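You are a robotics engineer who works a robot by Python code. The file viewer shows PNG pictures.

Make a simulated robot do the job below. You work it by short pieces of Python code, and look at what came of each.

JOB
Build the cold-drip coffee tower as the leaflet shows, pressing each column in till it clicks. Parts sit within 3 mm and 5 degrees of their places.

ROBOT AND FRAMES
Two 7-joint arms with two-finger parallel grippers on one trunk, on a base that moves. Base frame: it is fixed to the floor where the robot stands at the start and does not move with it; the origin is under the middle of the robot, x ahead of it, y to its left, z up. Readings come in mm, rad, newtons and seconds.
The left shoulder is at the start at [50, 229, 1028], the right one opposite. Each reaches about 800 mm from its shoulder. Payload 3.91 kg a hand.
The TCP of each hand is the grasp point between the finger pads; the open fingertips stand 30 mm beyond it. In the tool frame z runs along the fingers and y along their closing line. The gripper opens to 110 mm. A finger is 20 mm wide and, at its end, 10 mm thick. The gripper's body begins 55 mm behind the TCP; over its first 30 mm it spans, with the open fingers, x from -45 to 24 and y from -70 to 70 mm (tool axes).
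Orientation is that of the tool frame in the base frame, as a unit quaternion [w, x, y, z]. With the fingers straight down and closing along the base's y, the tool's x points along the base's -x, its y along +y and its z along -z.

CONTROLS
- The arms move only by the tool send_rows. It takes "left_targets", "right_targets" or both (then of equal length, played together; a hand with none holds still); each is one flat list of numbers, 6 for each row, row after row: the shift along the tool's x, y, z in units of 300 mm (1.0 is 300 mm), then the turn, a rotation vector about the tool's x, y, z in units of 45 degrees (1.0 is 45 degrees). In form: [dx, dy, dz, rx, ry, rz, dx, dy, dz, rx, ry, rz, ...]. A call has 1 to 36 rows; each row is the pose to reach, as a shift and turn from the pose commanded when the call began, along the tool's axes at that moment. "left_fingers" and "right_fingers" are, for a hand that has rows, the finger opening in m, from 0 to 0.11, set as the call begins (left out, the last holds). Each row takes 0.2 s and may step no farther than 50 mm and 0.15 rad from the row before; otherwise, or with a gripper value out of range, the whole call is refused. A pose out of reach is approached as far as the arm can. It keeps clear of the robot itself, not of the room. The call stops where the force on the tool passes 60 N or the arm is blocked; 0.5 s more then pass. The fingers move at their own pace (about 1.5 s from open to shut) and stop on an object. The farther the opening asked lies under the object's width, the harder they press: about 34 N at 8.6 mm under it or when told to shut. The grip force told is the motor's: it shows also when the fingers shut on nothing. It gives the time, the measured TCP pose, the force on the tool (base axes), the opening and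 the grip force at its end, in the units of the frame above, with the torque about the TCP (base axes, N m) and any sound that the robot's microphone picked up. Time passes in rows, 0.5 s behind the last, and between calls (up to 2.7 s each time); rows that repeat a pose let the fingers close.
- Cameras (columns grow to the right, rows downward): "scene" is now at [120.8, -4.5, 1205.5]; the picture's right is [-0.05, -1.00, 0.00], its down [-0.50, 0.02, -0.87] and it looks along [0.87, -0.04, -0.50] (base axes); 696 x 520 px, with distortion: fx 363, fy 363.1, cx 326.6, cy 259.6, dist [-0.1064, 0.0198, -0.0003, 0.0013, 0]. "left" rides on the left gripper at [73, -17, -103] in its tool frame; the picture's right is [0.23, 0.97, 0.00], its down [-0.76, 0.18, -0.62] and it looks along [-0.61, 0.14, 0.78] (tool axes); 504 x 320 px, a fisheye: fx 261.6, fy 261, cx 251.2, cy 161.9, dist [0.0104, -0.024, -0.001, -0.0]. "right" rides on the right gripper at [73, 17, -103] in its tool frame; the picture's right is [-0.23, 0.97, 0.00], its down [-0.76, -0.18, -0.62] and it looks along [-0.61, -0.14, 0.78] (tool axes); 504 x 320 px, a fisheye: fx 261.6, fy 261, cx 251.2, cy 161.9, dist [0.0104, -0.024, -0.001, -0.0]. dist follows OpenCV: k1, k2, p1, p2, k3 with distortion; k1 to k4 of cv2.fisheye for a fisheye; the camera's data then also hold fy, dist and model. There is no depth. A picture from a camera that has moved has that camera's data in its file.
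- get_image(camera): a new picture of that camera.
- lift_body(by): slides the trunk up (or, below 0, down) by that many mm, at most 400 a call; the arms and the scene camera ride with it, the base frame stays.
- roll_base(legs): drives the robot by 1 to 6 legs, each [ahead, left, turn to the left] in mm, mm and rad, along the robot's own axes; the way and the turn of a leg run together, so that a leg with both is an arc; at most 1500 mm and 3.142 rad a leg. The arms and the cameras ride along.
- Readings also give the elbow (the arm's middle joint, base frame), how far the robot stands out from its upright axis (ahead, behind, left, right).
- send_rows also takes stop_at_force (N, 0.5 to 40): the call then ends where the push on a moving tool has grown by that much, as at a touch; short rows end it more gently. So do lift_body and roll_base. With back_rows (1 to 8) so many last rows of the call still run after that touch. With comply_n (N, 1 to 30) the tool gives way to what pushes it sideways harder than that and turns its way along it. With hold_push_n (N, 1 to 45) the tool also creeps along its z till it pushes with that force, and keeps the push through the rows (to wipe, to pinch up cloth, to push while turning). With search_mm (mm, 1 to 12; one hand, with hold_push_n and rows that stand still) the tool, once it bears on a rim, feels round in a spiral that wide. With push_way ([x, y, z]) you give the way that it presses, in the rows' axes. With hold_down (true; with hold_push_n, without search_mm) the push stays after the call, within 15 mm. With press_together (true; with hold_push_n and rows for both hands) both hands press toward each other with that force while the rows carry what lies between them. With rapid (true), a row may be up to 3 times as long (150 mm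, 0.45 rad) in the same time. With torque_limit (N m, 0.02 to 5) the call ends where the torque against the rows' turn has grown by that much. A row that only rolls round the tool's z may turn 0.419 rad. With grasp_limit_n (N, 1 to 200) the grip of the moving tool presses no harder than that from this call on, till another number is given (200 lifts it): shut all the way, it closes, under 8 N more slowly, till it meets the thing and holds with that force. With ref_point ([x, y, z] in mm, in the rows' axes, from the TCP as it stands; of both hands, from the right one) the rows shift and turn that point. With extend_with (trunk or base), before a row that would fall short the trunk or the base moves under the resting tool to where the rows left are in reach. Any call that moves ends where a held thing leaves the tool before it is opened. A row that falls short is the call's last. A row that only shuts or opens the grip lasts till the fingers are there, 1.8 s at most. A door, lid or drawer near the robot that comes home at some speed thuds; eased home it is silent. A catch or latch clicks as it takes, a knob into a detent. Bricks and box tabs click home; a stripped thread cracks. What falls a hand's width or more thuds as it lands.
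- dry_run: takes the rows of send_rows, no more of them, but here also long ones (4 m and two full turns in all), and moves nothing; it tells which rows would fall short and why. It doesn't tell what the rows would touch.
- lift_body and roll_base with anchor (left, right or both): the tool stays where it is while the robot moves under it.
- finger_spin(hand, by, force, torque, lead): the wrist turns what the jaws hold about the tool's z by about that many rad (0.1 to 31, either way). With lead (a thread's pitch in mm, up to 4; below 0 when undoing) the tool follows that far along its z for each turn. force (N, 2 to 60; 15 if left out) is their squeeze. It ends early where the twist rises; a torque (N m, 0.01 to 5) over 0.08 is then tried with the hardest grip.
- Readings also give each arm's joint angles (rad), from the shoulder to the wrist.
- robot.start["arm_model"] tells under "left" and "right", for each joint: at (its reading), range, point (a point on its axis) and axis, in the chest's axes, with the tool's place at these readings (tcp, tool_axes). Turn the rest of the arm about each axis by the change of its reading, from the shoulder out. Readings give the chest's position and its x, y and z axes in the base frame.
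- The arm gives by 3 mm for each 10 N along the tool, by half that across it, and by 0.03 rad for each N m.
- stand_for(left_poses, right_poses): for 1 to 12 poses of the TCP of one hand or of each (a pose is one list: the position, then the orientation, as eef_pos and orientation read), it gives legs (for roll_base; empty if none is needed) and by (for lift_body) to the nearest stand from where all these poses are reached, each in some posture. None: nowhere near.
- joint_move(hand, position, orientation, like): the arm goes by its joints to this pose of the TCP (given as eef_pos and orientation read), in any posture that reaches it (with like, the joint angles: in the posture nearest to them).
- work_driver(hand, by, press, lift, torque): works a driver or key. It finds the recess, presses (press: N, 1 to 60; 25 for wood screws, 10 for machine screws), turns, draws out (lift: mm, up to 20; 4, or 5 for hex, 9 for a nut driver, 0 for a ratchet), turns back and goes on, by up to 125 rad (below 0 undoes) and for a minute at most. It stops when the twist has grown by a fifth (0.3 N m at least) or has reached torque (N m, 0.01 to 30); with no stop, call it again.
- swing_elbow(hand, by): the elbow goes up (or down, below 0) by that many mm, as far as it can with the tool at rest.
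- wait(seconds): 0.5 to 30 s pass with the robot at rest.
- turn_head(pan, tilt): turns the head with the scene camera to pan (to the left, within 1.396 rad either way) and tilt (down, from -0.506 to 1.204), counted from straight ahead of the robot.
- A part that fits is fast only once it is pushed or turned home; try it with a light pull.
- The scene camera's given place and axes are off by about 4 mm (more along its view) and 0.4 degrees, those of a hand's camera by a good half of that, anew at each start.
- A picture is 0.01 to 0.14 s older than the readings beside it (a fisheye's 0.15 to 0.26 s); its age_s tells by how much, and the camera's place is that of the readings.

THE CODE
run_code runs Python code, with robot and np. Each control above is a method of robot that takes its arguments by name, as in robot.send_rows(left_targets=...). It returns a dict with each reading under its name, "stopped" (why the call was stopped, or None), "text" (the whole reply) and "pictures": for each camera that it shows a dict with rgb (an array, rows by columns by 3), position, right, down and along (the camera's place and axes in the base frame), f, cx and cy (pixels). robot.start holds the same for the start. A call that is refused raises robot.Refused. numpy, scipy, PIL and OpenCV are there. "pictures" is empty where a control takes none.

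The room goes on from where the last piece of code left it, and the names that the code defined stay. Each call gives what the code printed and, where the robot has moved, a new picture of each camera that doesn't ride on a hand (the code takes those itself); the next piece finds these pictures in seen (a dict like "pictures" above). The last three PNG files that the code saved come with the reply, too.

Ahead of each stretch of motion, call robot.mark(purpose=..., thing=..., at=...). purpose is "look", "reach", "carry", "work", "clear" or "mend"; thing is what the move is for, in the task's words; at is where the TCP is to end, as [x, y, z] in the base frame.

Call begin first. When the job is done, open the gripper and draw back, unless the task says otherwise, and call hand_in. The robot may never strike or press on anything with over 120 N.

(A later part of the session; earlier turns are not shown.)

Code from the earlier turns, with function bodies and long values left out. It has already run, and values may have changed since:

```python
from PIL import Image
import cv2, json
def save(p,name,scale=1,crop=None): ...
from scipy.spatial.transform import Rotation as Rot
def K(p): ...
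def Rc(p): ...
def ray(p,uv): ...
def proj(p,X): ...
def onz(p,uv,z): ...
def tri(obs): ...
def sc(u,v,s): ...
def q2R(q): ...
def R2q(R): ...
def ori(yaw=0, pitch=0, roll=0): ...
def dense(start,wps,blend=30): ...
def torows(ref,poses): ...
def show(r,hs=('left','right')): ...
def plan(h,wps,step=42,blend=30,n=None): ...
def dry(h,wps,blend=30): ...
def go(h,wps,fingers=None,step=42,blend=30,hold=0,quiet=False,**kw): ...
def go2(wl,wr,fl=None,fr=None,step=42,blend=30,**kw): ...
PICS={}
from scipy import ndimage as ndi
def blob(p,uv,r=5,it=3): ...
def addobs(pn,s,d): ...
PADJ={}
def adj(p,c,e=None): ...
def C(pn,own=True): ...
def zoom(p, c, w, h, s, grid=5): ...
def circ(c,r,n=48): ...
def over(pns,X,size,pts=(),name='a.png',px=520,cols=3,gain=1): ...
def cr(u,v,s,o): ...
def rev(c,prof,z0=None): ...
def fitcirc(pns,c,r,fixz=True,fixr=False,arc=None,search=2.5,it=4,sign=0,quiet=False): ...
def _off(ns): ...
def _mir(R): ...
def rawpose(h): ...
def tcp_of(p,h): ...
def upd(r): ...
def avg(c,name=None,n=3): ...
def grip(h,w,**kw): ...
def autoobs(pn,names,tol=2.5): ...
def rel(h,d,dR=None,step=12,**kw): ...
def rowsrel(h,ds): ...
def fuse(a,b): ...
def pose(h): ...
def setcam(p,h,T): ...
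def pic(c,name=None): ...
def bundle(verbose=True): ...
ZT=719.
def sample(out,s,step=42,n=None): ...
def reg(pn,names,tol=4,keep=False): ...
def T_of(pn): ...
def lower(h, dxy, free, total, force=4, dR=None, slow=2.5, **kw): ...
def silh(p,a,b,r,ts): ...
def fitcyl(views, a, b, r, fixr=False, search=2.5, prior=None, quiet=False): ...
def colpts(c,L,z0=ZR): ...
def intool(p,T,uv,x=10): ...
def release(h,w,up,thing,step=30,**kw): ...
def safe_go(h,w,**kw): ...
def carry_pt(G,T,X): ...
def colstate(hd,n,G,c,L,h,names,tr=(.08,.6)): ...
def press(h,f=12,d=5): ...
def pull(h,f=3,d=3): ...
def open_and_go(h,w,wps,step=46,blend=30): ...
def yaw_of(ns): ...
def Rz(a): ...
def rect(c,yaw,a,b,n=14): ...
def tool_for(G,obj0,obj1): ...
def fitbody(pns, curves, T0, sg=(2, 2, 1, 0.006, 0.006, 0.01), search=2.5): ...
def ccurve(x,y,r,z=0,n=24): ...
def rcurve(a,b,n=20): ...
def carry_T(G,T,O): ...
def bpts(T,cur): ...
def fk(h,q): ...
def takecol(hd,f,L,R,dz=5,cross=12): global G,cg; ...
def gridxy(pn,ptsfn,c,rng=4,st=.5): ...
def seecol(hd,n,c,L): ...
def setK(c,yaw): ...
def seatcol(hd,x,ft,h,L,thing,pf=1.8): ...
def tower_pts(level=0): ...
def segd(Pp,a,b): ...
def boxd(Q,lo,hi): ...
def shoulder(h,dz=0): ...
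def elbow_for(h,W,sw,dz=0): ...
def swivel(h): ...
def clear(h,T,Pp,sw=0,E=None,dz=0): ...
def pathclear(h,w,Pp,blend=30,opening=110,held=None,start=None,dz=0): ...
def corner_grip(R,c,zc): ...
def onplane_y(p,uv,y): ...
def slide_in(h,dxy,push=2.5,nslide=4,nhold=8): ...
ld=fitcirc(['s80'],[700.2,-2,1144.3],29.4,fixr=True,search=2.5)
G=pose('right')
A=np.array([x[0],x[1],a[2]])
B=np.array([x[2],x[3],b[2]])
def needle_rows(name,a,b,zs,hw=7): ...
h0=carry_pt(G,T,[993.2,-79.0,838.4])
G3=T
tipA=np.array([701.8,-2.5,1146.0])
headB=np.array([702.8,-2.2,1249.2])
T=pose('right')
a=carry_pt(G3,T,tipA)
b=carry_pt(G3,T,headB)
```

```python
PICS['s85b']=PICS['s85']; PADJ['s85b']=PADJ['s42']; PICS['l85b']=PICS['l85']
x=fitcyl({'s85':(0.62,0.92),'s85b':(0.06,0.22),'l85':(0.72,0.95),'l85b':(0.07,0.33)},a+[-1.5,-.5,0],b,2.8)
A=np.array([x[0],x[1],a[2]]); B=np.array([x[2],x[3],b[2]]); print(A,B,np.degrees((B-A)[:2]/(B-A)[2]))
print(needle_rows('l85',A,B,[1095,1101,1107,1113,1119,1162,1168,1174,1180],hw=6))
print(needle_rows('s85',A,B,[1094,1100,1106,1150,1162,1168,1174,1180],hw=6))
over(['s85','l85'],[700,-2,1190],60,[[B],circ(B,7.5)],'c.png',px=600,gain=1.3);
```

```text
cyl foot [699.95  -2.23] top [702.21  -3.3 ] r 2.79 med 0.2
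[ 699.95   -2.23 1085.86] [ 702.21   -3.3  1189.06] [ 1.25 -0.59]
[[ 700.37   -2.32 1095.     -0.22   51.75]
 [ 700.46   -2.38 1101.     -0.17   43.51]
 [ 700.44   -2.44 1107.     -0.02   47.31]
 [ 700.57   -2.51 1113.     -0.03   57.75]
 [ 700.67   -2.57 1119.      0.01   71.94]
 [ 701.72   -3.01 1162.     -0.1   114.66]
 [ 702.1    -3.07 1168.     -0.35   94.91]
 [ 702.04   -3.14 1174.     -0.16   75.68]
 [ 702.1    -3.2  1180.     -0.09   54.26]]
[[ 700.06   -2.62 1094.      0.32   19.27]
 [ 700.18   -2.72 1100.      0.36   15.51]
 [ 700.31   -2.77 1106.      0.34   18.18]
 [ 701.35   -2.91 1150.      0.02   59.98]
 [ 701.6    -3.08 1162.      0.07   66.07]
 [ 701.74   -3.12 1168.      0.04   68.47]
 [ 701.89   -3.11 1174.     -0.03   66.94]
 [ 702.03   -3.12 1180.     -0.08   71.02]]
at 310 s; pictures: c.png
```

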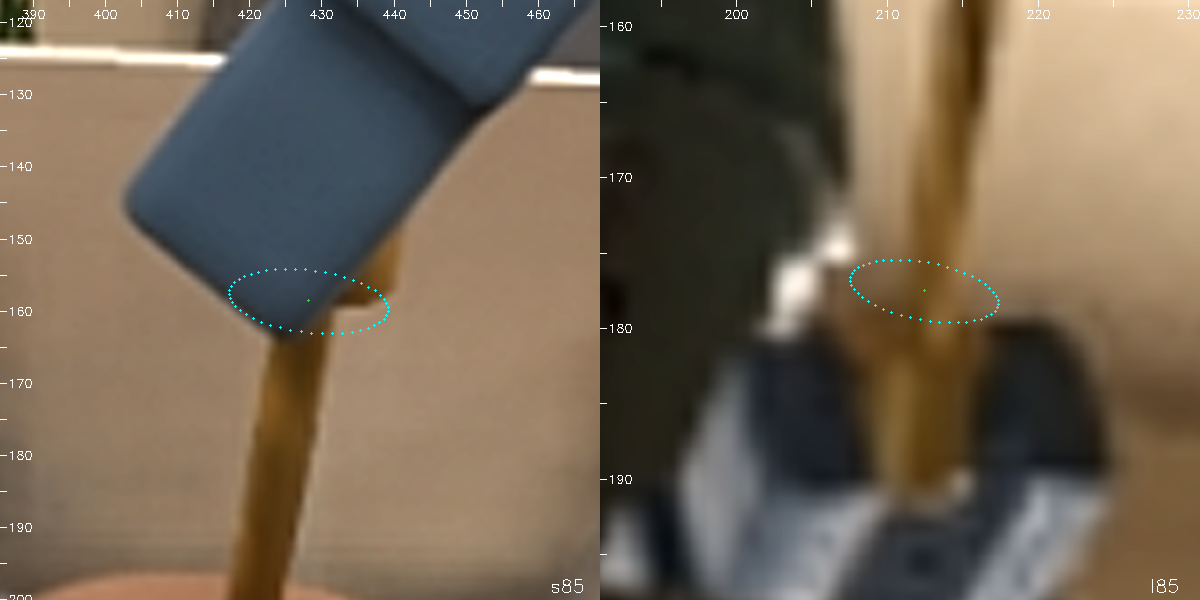

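```python
T=pose('right'); G4=T
A=np.array([700.05,-2.5,1085.9]); B=np.array([702.3,-3.2,1191.7]); tipA=A.copy(); headB=B.copy()
ax=(B-A)/np.linalg.norm(B-A); rv=np.cross(ax,[0,0,1])
ps=[]
for dz in [4.5,9,13.5,18,22.5,27,31,35,38,41,43.5,45.5,47,48.5,50,51]:
    t=min(1,dz/32); d=Rot.from_rotvec(rv*t); hb=B+np.array([-1.9*t,1.4*t,-dz])
    ps.append((hb+d.apply(T[0]-B),d*T[1]))
r=upd(robot.send_rows(right_targets=torows(T,ps),stop_at_force=2.5)); show(r,'right')
T=pose('right'); a=carry_pt(G4,T,tipA); b=carry_pt(G4,T,headB); print(a,b)
avg('scene','s86'); PADJ['s86']=PADJ['s42']; avg('left','l86'); avg('right','r86')
fitcirc(['s86'],ld[:3],29.4)
over(['s86','l86'],[700,-2,1100],190,[[a,b]],'c.png',px=760,gain=1.3)
over(['s86','r86'],[700,-2,1148],75,[circ(b,7.7)],'a.png',px=600,gain=1.3);
```

```text
t 313.2 stopped: stopped in row 15 (right hand): the force on the tool changed by as much as was asked; the commanded pose now lies on the row's line, as far along as the tool got
  right [ 698.27   -9.06 1174.78] z [0.203, 0.451, -0.869] y [0.907, -0.422, -0.007] F [0.4, -0.6, 0.6] T [0.0, -0.02, 0.0] open 14.8 grip 20.2
  > right joints allow a turn about the tool's z of: [3.316, -3.491]
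  > stopped in row 15 (right hand): the force on the tool changed by as much as was asked; the commanded pose now lies on the row's line, as far along as the tool got
[ 700.08   -2.12 1038.93] [ 700.13   -2.88 1144.75]
circle [ 700.16   -2.06 1144.3    29.25] med 0.09
at 313 s; pictures: scene, c.png, a.png
```

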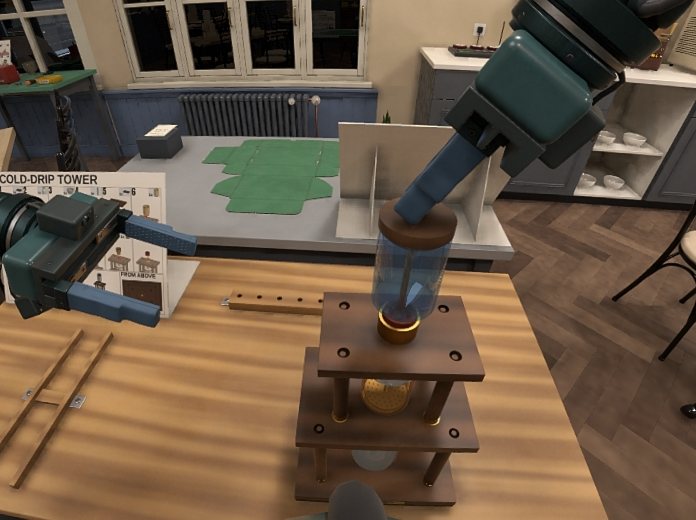

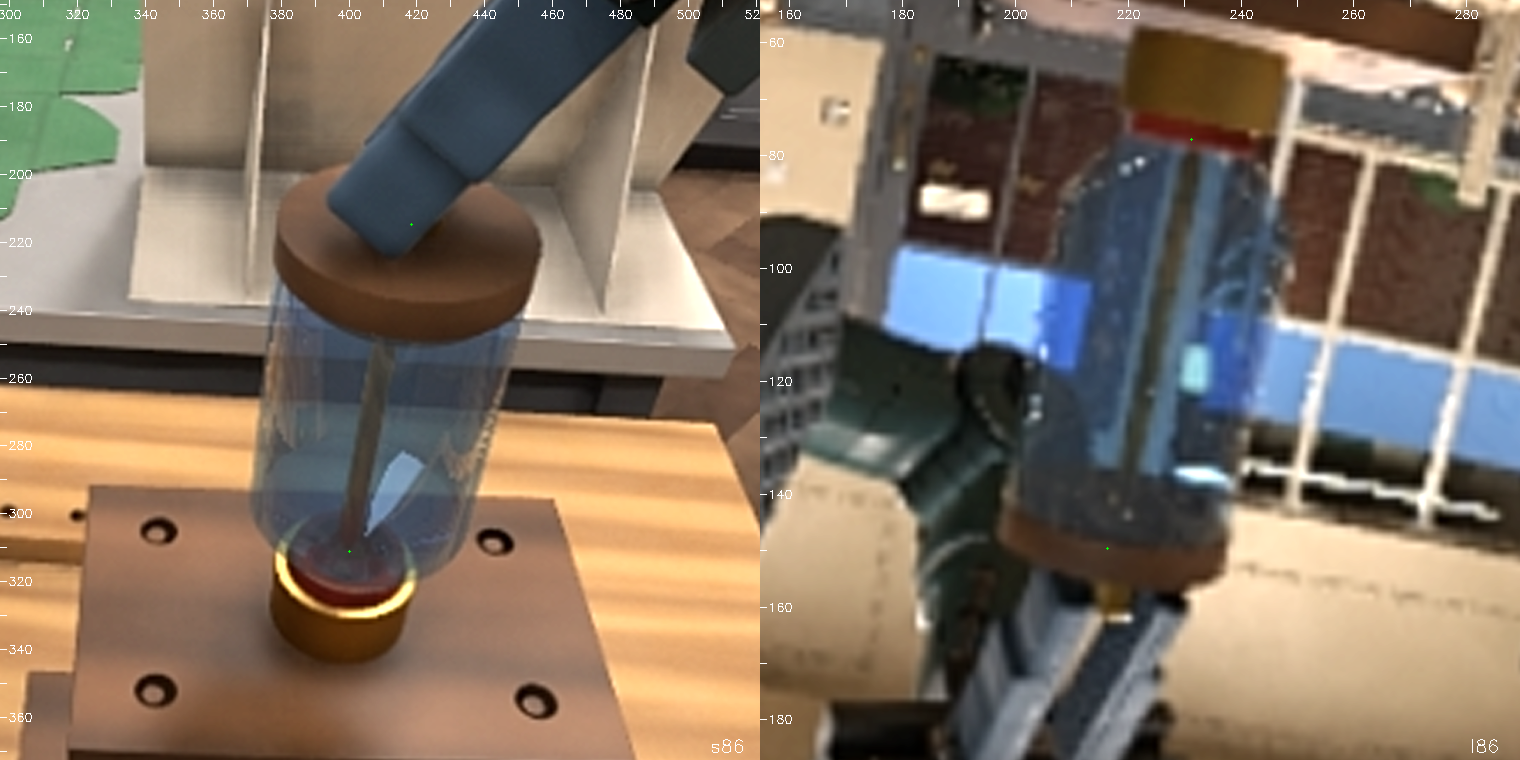

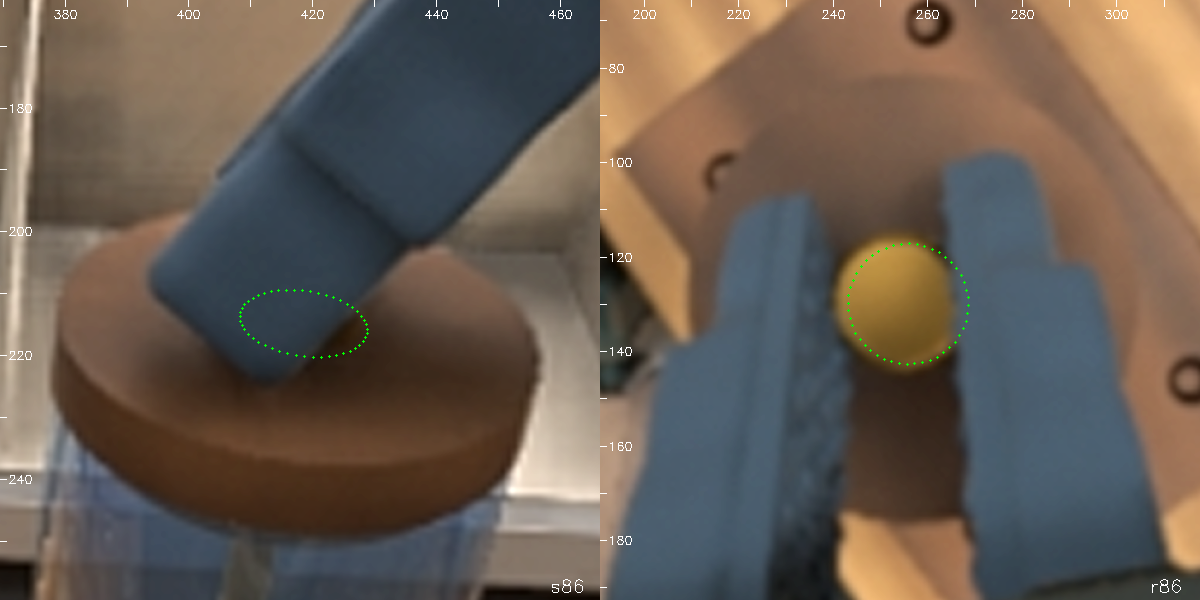

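```python
p,R=pose('right'); end=np.array([700,-190,1215.])
w=[(p+[0,-6,45],R),(end,ori(80,50,180))]
Pp=np.vstack([tower_pts(3),circ([ld[0],ld[1],1144.3],30),circ([ld[0],ld[1],1159],8)])
pathclear('right',w[1:],Pp,opening=30,start=w[0])
ps=[(p+[0,0,0.5],R),(p+[0,0,1.5],R),(p+[0,0,4],R)]
o,s=dense((p+[0,0,4],R),w,25); ps+=sample(o,s,30)
t=robot.dry_run(right_targets=torows((p,R),ps))['text']; print(t,len(ps))
```

```text
{'reach': -379, 'upper': 227, 'fore': 197, 'wrist': 117, 'body': 107, 'cam': 148, 'fing': 30}
every row is in reach 14
at 313 s; pictures: scene
```

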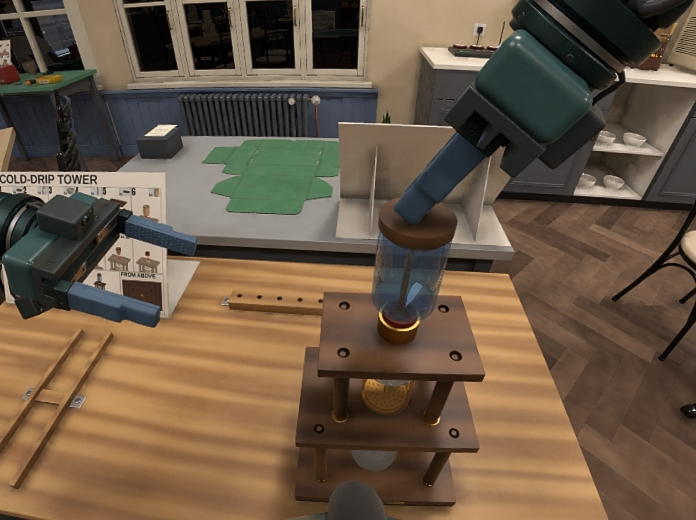

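```python
end=np.array([720,-200,1215.]); w=[(p+[0,-6,45],R),(end,ori(75,45,180))]
robot.mark(purpose='clear',thing='brass needle',at=end.tolist())
r=open_and_go('right',40,w,step=32,blend=25)
print([l for l in r['text'].split('\n') if 'sound' in l or 'heard' in l])
avg('scene','s87'); PADJ['s87']=PADJ['s42']; avg('left','l87'); avg('right','r87')
fitcirc(['s87'],ld[:3],29.4)
nt=fitcirc(['s87'],[700.2,-2.3,1158.4],7.6)
Image.fromarray(cv2.resize(PICS['s87']['rgb'][170:520,260:520],None,fx=3,fy=3,interpolation=cv2.INTER_CUBIC)).save('a.png')
Image.fromarray(np.hstack([cv2.resize(PICS['r87']['rgb'],None,fx=1.8,fy=1.8,interpolation=cv2.INTER_CUBIC),cv2.resize(np.ascontiguousarray(PICS['l87']['rgb'][::-1,::-1]),None,fx=1.8,fy=1.8,interpolation=cv2.INTER_CUBIC)])).save('b.png')
over(['s87','l87','r87'],[700,-2,1148],75,[circ([700.2,-2.3,1144.3],7.7)],'c.png',px=520,gain=1.3);
```

```text
t 316.5 stopped: None
  right [ 720.13 -199.51 1215.87] z [0.182, 0.679, -0.711] y [0.966, -0.257, 0.002] F [-0.1, -0.5, 0.9] T [0.01, -0.01, 0.01] open 39.8 grip 0.0
  > right joints allow a turn about the tool's z of: [3.491, -2.793]
[]
circle [ 700.26   -2.18 1144.3    29.27] med 0.1
circle [ 699.71   -1.4  1158.4     8.04] med 0.21
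at 317 s; pictures: scene, a.png, b.png, c.png
```

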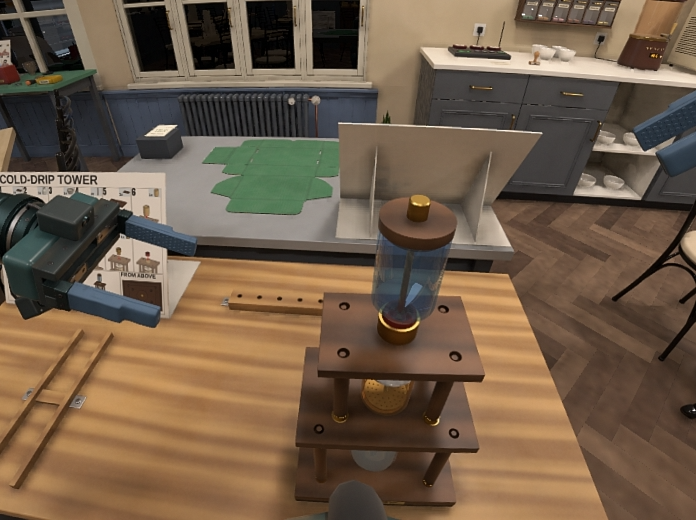

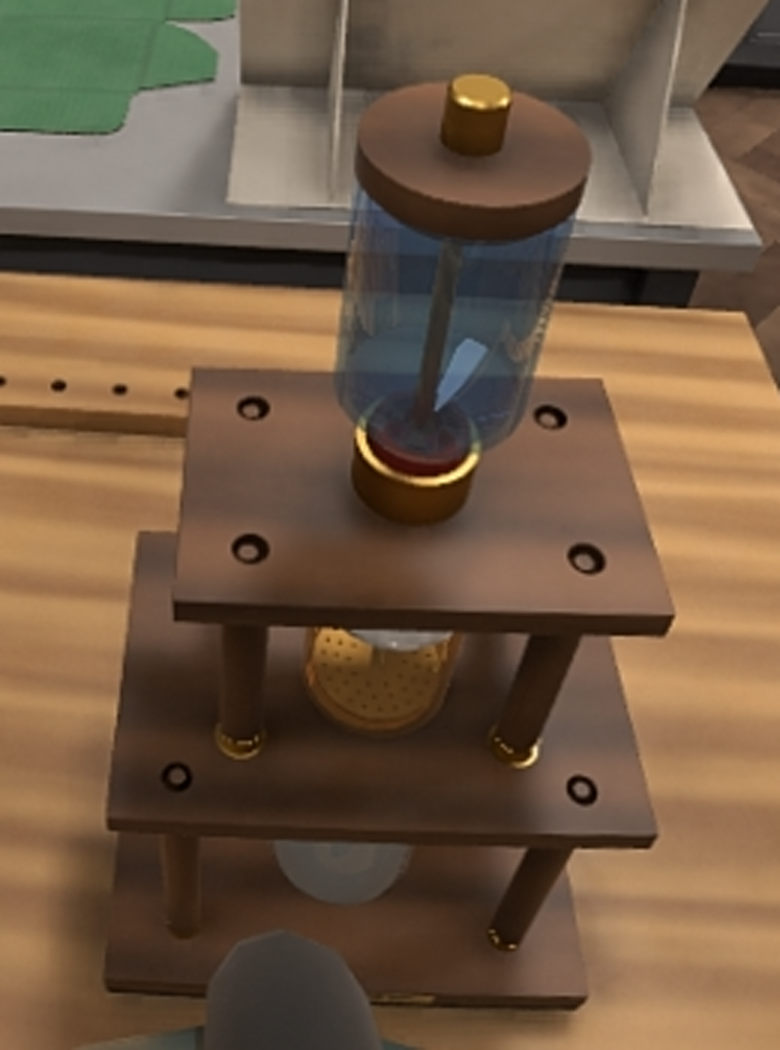

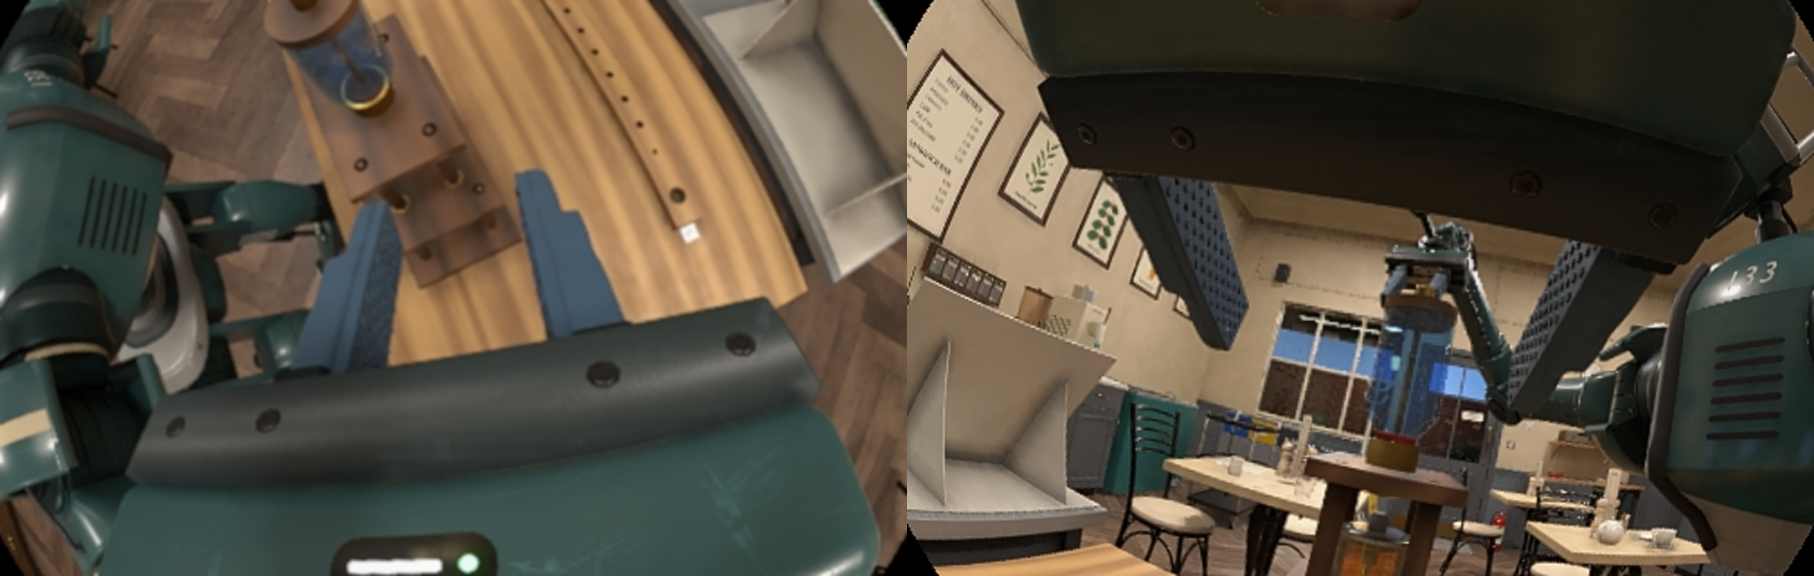

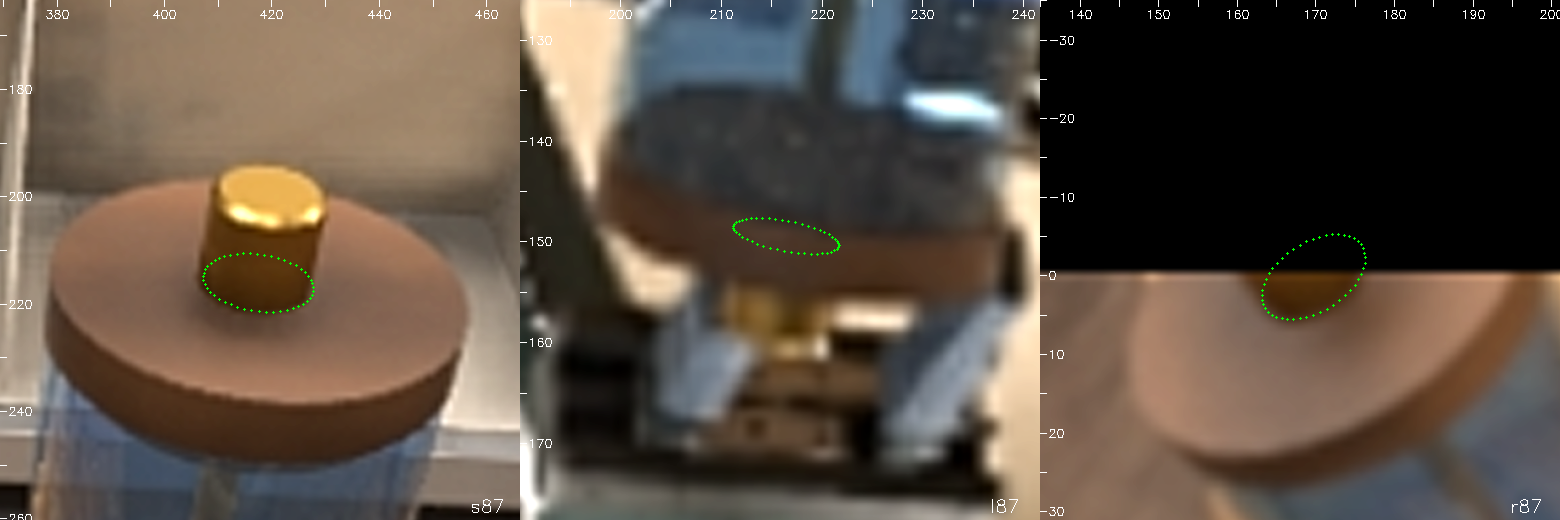

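```python
print(list(PICS.keys()))
# leaflet position from the present scene picture
X=onz(C('s87'),[100,318],ZT); print(X)
Xc=X+[20,30,130]
best=[]
for n in PICS:
    try:
        p=C(n); u=proj(p,Xc); v=Xc-np.array(p['position']); d=np.linalg.norm(v)
        h,w_=p['rgb'].shape[:2]
        if v@np.array(p['along'])>0 and 60<u[0]<w_-60 and 40<u[1]<h-40: best.append((round(d/p['f'],2),n,u.round()))
    except Exception as e: pass
print(sorted(best,key=lambda t:t[0])[:40])
over(['s87'],[690,0,790],220,[],'a.png',px=900,gain=1.7);
```

```text
['s0', 'l0', 'r0', 's1', 's2', 's3', 'l3', 'r3', 'l4', 's4', 'r4', 'l5', 'l6', 's6', 'l7', 's7', 'l8', 's8', 'l9', 's9', 'l10', 's10', 'l11', 's11', 'l12', 's12', 'l13', 'l14', 's14', 'l15', 's15', 'l16', 's16', 'l17', 's17', 'l18', 's18', 'l19', 's19', 'l20', 's20', 'l21', 's21', 'l22', 's22', 'l23', 's23', 'l24', 's24', 'l25', 's25', 'l26', 's26', 'l27', 's27', 'l28', 's28', 'l29', 's29', 'l30', 'l31', 's31', 'l32', 's32', 'l33', 's33', 'l34', 'r34', 's34', 'r35', 'r36', 's36', 'r37', 's37', 'r38', 's38', 'r39', 'r40', 's40', 'r41', 's41', 'l42', 's42', 'l43', 's43', 'lpre', 'l44', 's44', 'l45', 's45', 'l46', 's46', 'l47', 's47', 'l48', 'r49', 's49', 'l49', 'r50', 's50', 'r51', 's51', 'l51', 'r52', 's52', 'r53', 's53', 'l53', 'r53g', 'r54', 's54', 'l54', 'r55', 's55', 'r56', 's56', 'r57', 's57', 'l57', 'r58', 'r59', 's59', 'l59', 'r60', 's60', 'l60', 'r61', 's61', 'l61', 'r62', 'r63', 's63', 'l63', 'r64', 's64', 'l64', 'r65', 's65', 'l65', 'r66', 's66', 'r67', 's67', 'l67', 'r68', 's68', 'l68', 'r69', 's69', 'l69', 'r70', 's70', 'l70', 's71', 'l71', 'r71', 'r72', 's72', 'l72', 'r73', 'r74', 's74', 'l74', 'r75', 's75', 'l75', 'r76', 's76', 'l76', 'r77', 'r78', 's78', 'l78', 'r79', 's79', 'l79', 'r80', 's80', 'l80', 'r81', 's81', 'r82',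 's82', 'l82', 'r83', 's83', 'l83', 's84', 'l84', 'r84', 's85', 'l85', 'r85', 's85b', 'l85b', 's86', 'l86', 'r86', 's87', 'l87', 'r87']
[942.55 574.66 719.  ]
[(np.float64(0.93), 'l29', array([346., 277.])), (np.float64(2.0), 'l3', array([191., 279.])), (np.float64(2.23), 's4', array([132., 223.])), (np.float64(2.34), 's3', array([150., 209.])), (np.float64(2.38), 's46', array([ 67., 266.])), (np.float64(2.38), 's47', array([ 66., 266.])), (np.float64(2.38), 's49', array([ 67., 266.])), (np.float64(2.38), 's50', array([ 67., 266.])), (np.float64(2.38), 's51', array([ 67., 266.])), (np.float64(2.38), 's52', array([ 65., 266.])), (np.float64(2.38), 's53', array([ 66., 266.])), (np.float64(2.38), 's54', array([ 66., 266.])), (np.float64(2.38), 's55', array([ 66., 266.])), (np.float64(2.38), 's56', array([ 66., 266.])), (np.float64(2.38), 's57', array([ 66., 265.])), (np.float64(2.38), 's59', array([ 66., 265.])), (np.float64(2.38), 's60', array([ 66., 265.])), (np.float64(2.38), 's61', array([ 66., 265.])), (np.float64(2.38), 's63', array([ 66., 265.])), (np.float64(2.38), 's64', array([ 66., 266.])), (np.float64(2.38), 's65', array([ 66., 265.])), (np.float64(2.38), 's66', array([ 66., 265.])), (np.float64(2.38), 's67', array([ 66., 265.])), (np.float64(2.38), 's68', array([ 66., 265.])), (np.float64(2.38), 's69', array([ 66., 265.])), (np.float64(2.38), 's70', array([ 66., 265.])), (np.float64(2.38), 's71', array([ 66., 265.])), (np.float64(2.38), 's72', array([ 67., 266.])), (np.float64(2.38), 's74', array([ 66., 265.])), (np.float64(2.38), 's75', array([ 66., 265.])), (np.float64(2.38), 's76', array([ 66., 265.])), (np.float64(2.38), 's78', array([ 66., 265.])), (np.float64(2.38), 's79', array([ 66., 265.])), (np.float64(2.38), 's80', array([ 67., 266.])), (np.float64(2.38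), 's81', array([ 67., 266.])), (np.float64(2.38), 's82', array([ 67., 266.])), (np.float64(2.38), 's83', array([ 66., 265.])), (np.float64(2.38), 's84', array([ 66., 265.])), (np.float64(2.38), 's85', array([ 66., 266.])), (np.float64(2.38), 's85b', array([ 66., 266.]))]
at 317 s; pictures: a.png
```

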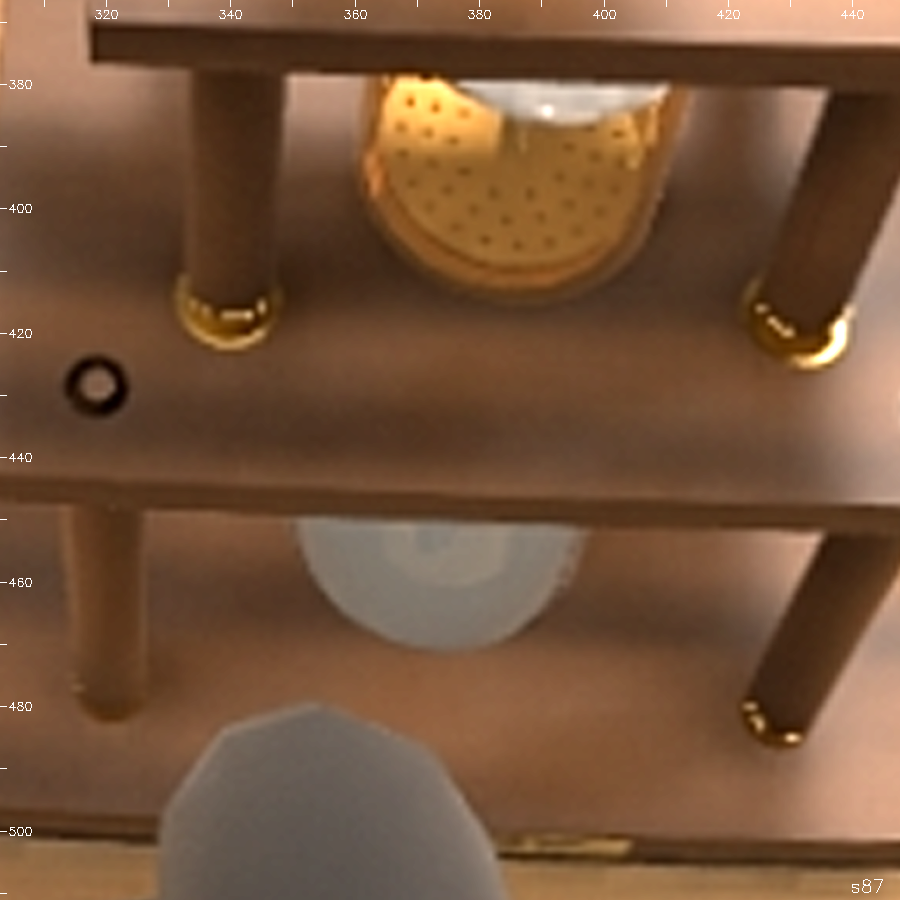

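```python
over(['s4'],Xc,430,[],'a.png',px=1100,gain=1.1)
Image.fromarray(cv2.resize(PICS['s4']['rgb'],None,fx=1.8,fy=1.8,interpolation=cv2.INTER_CUBIC)).save('b.png')
```

```text
at 317 s; pictures: a.png, b.png
```

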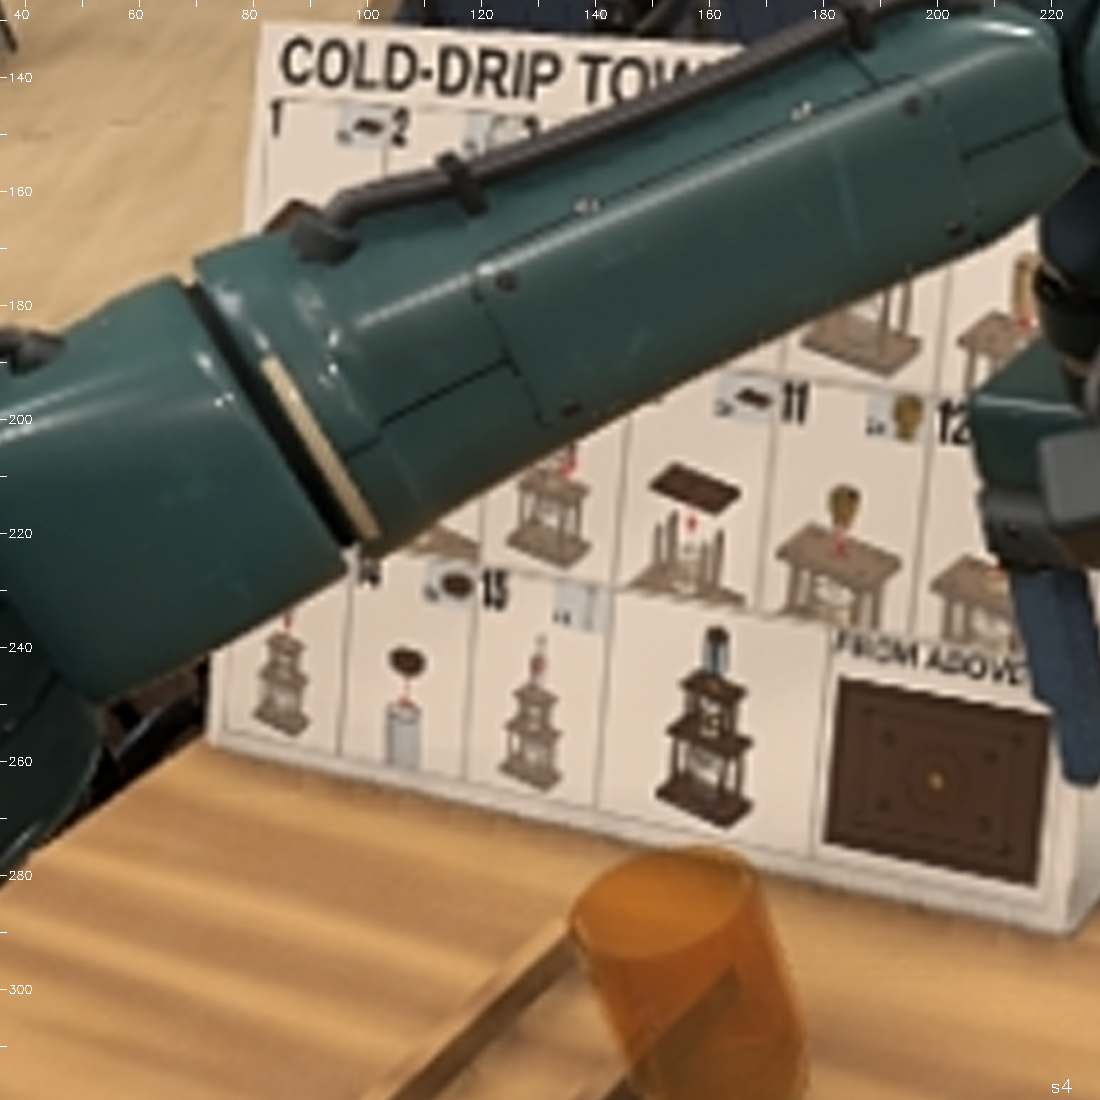

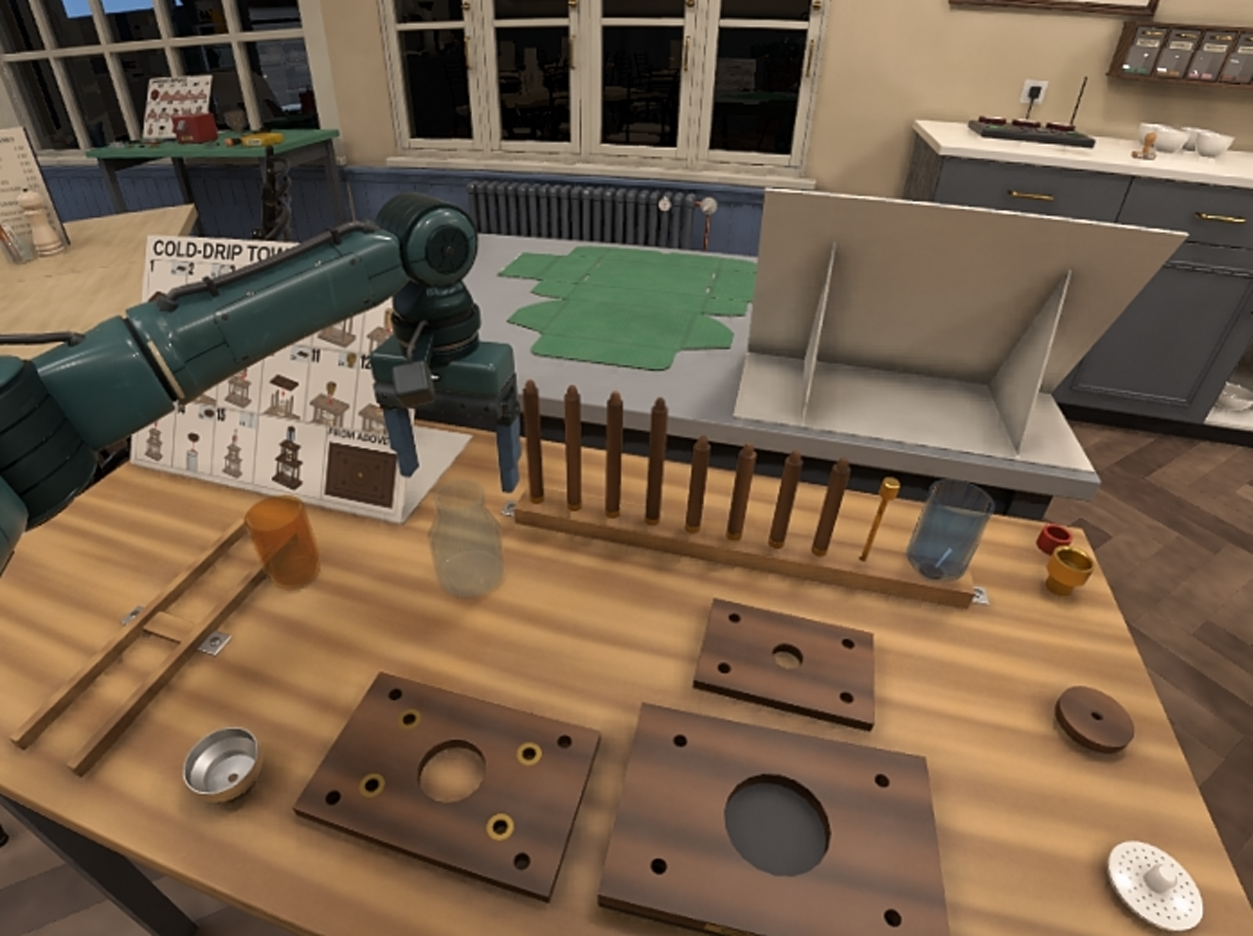

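Request:
hand_in()

```text
Handed in.
```

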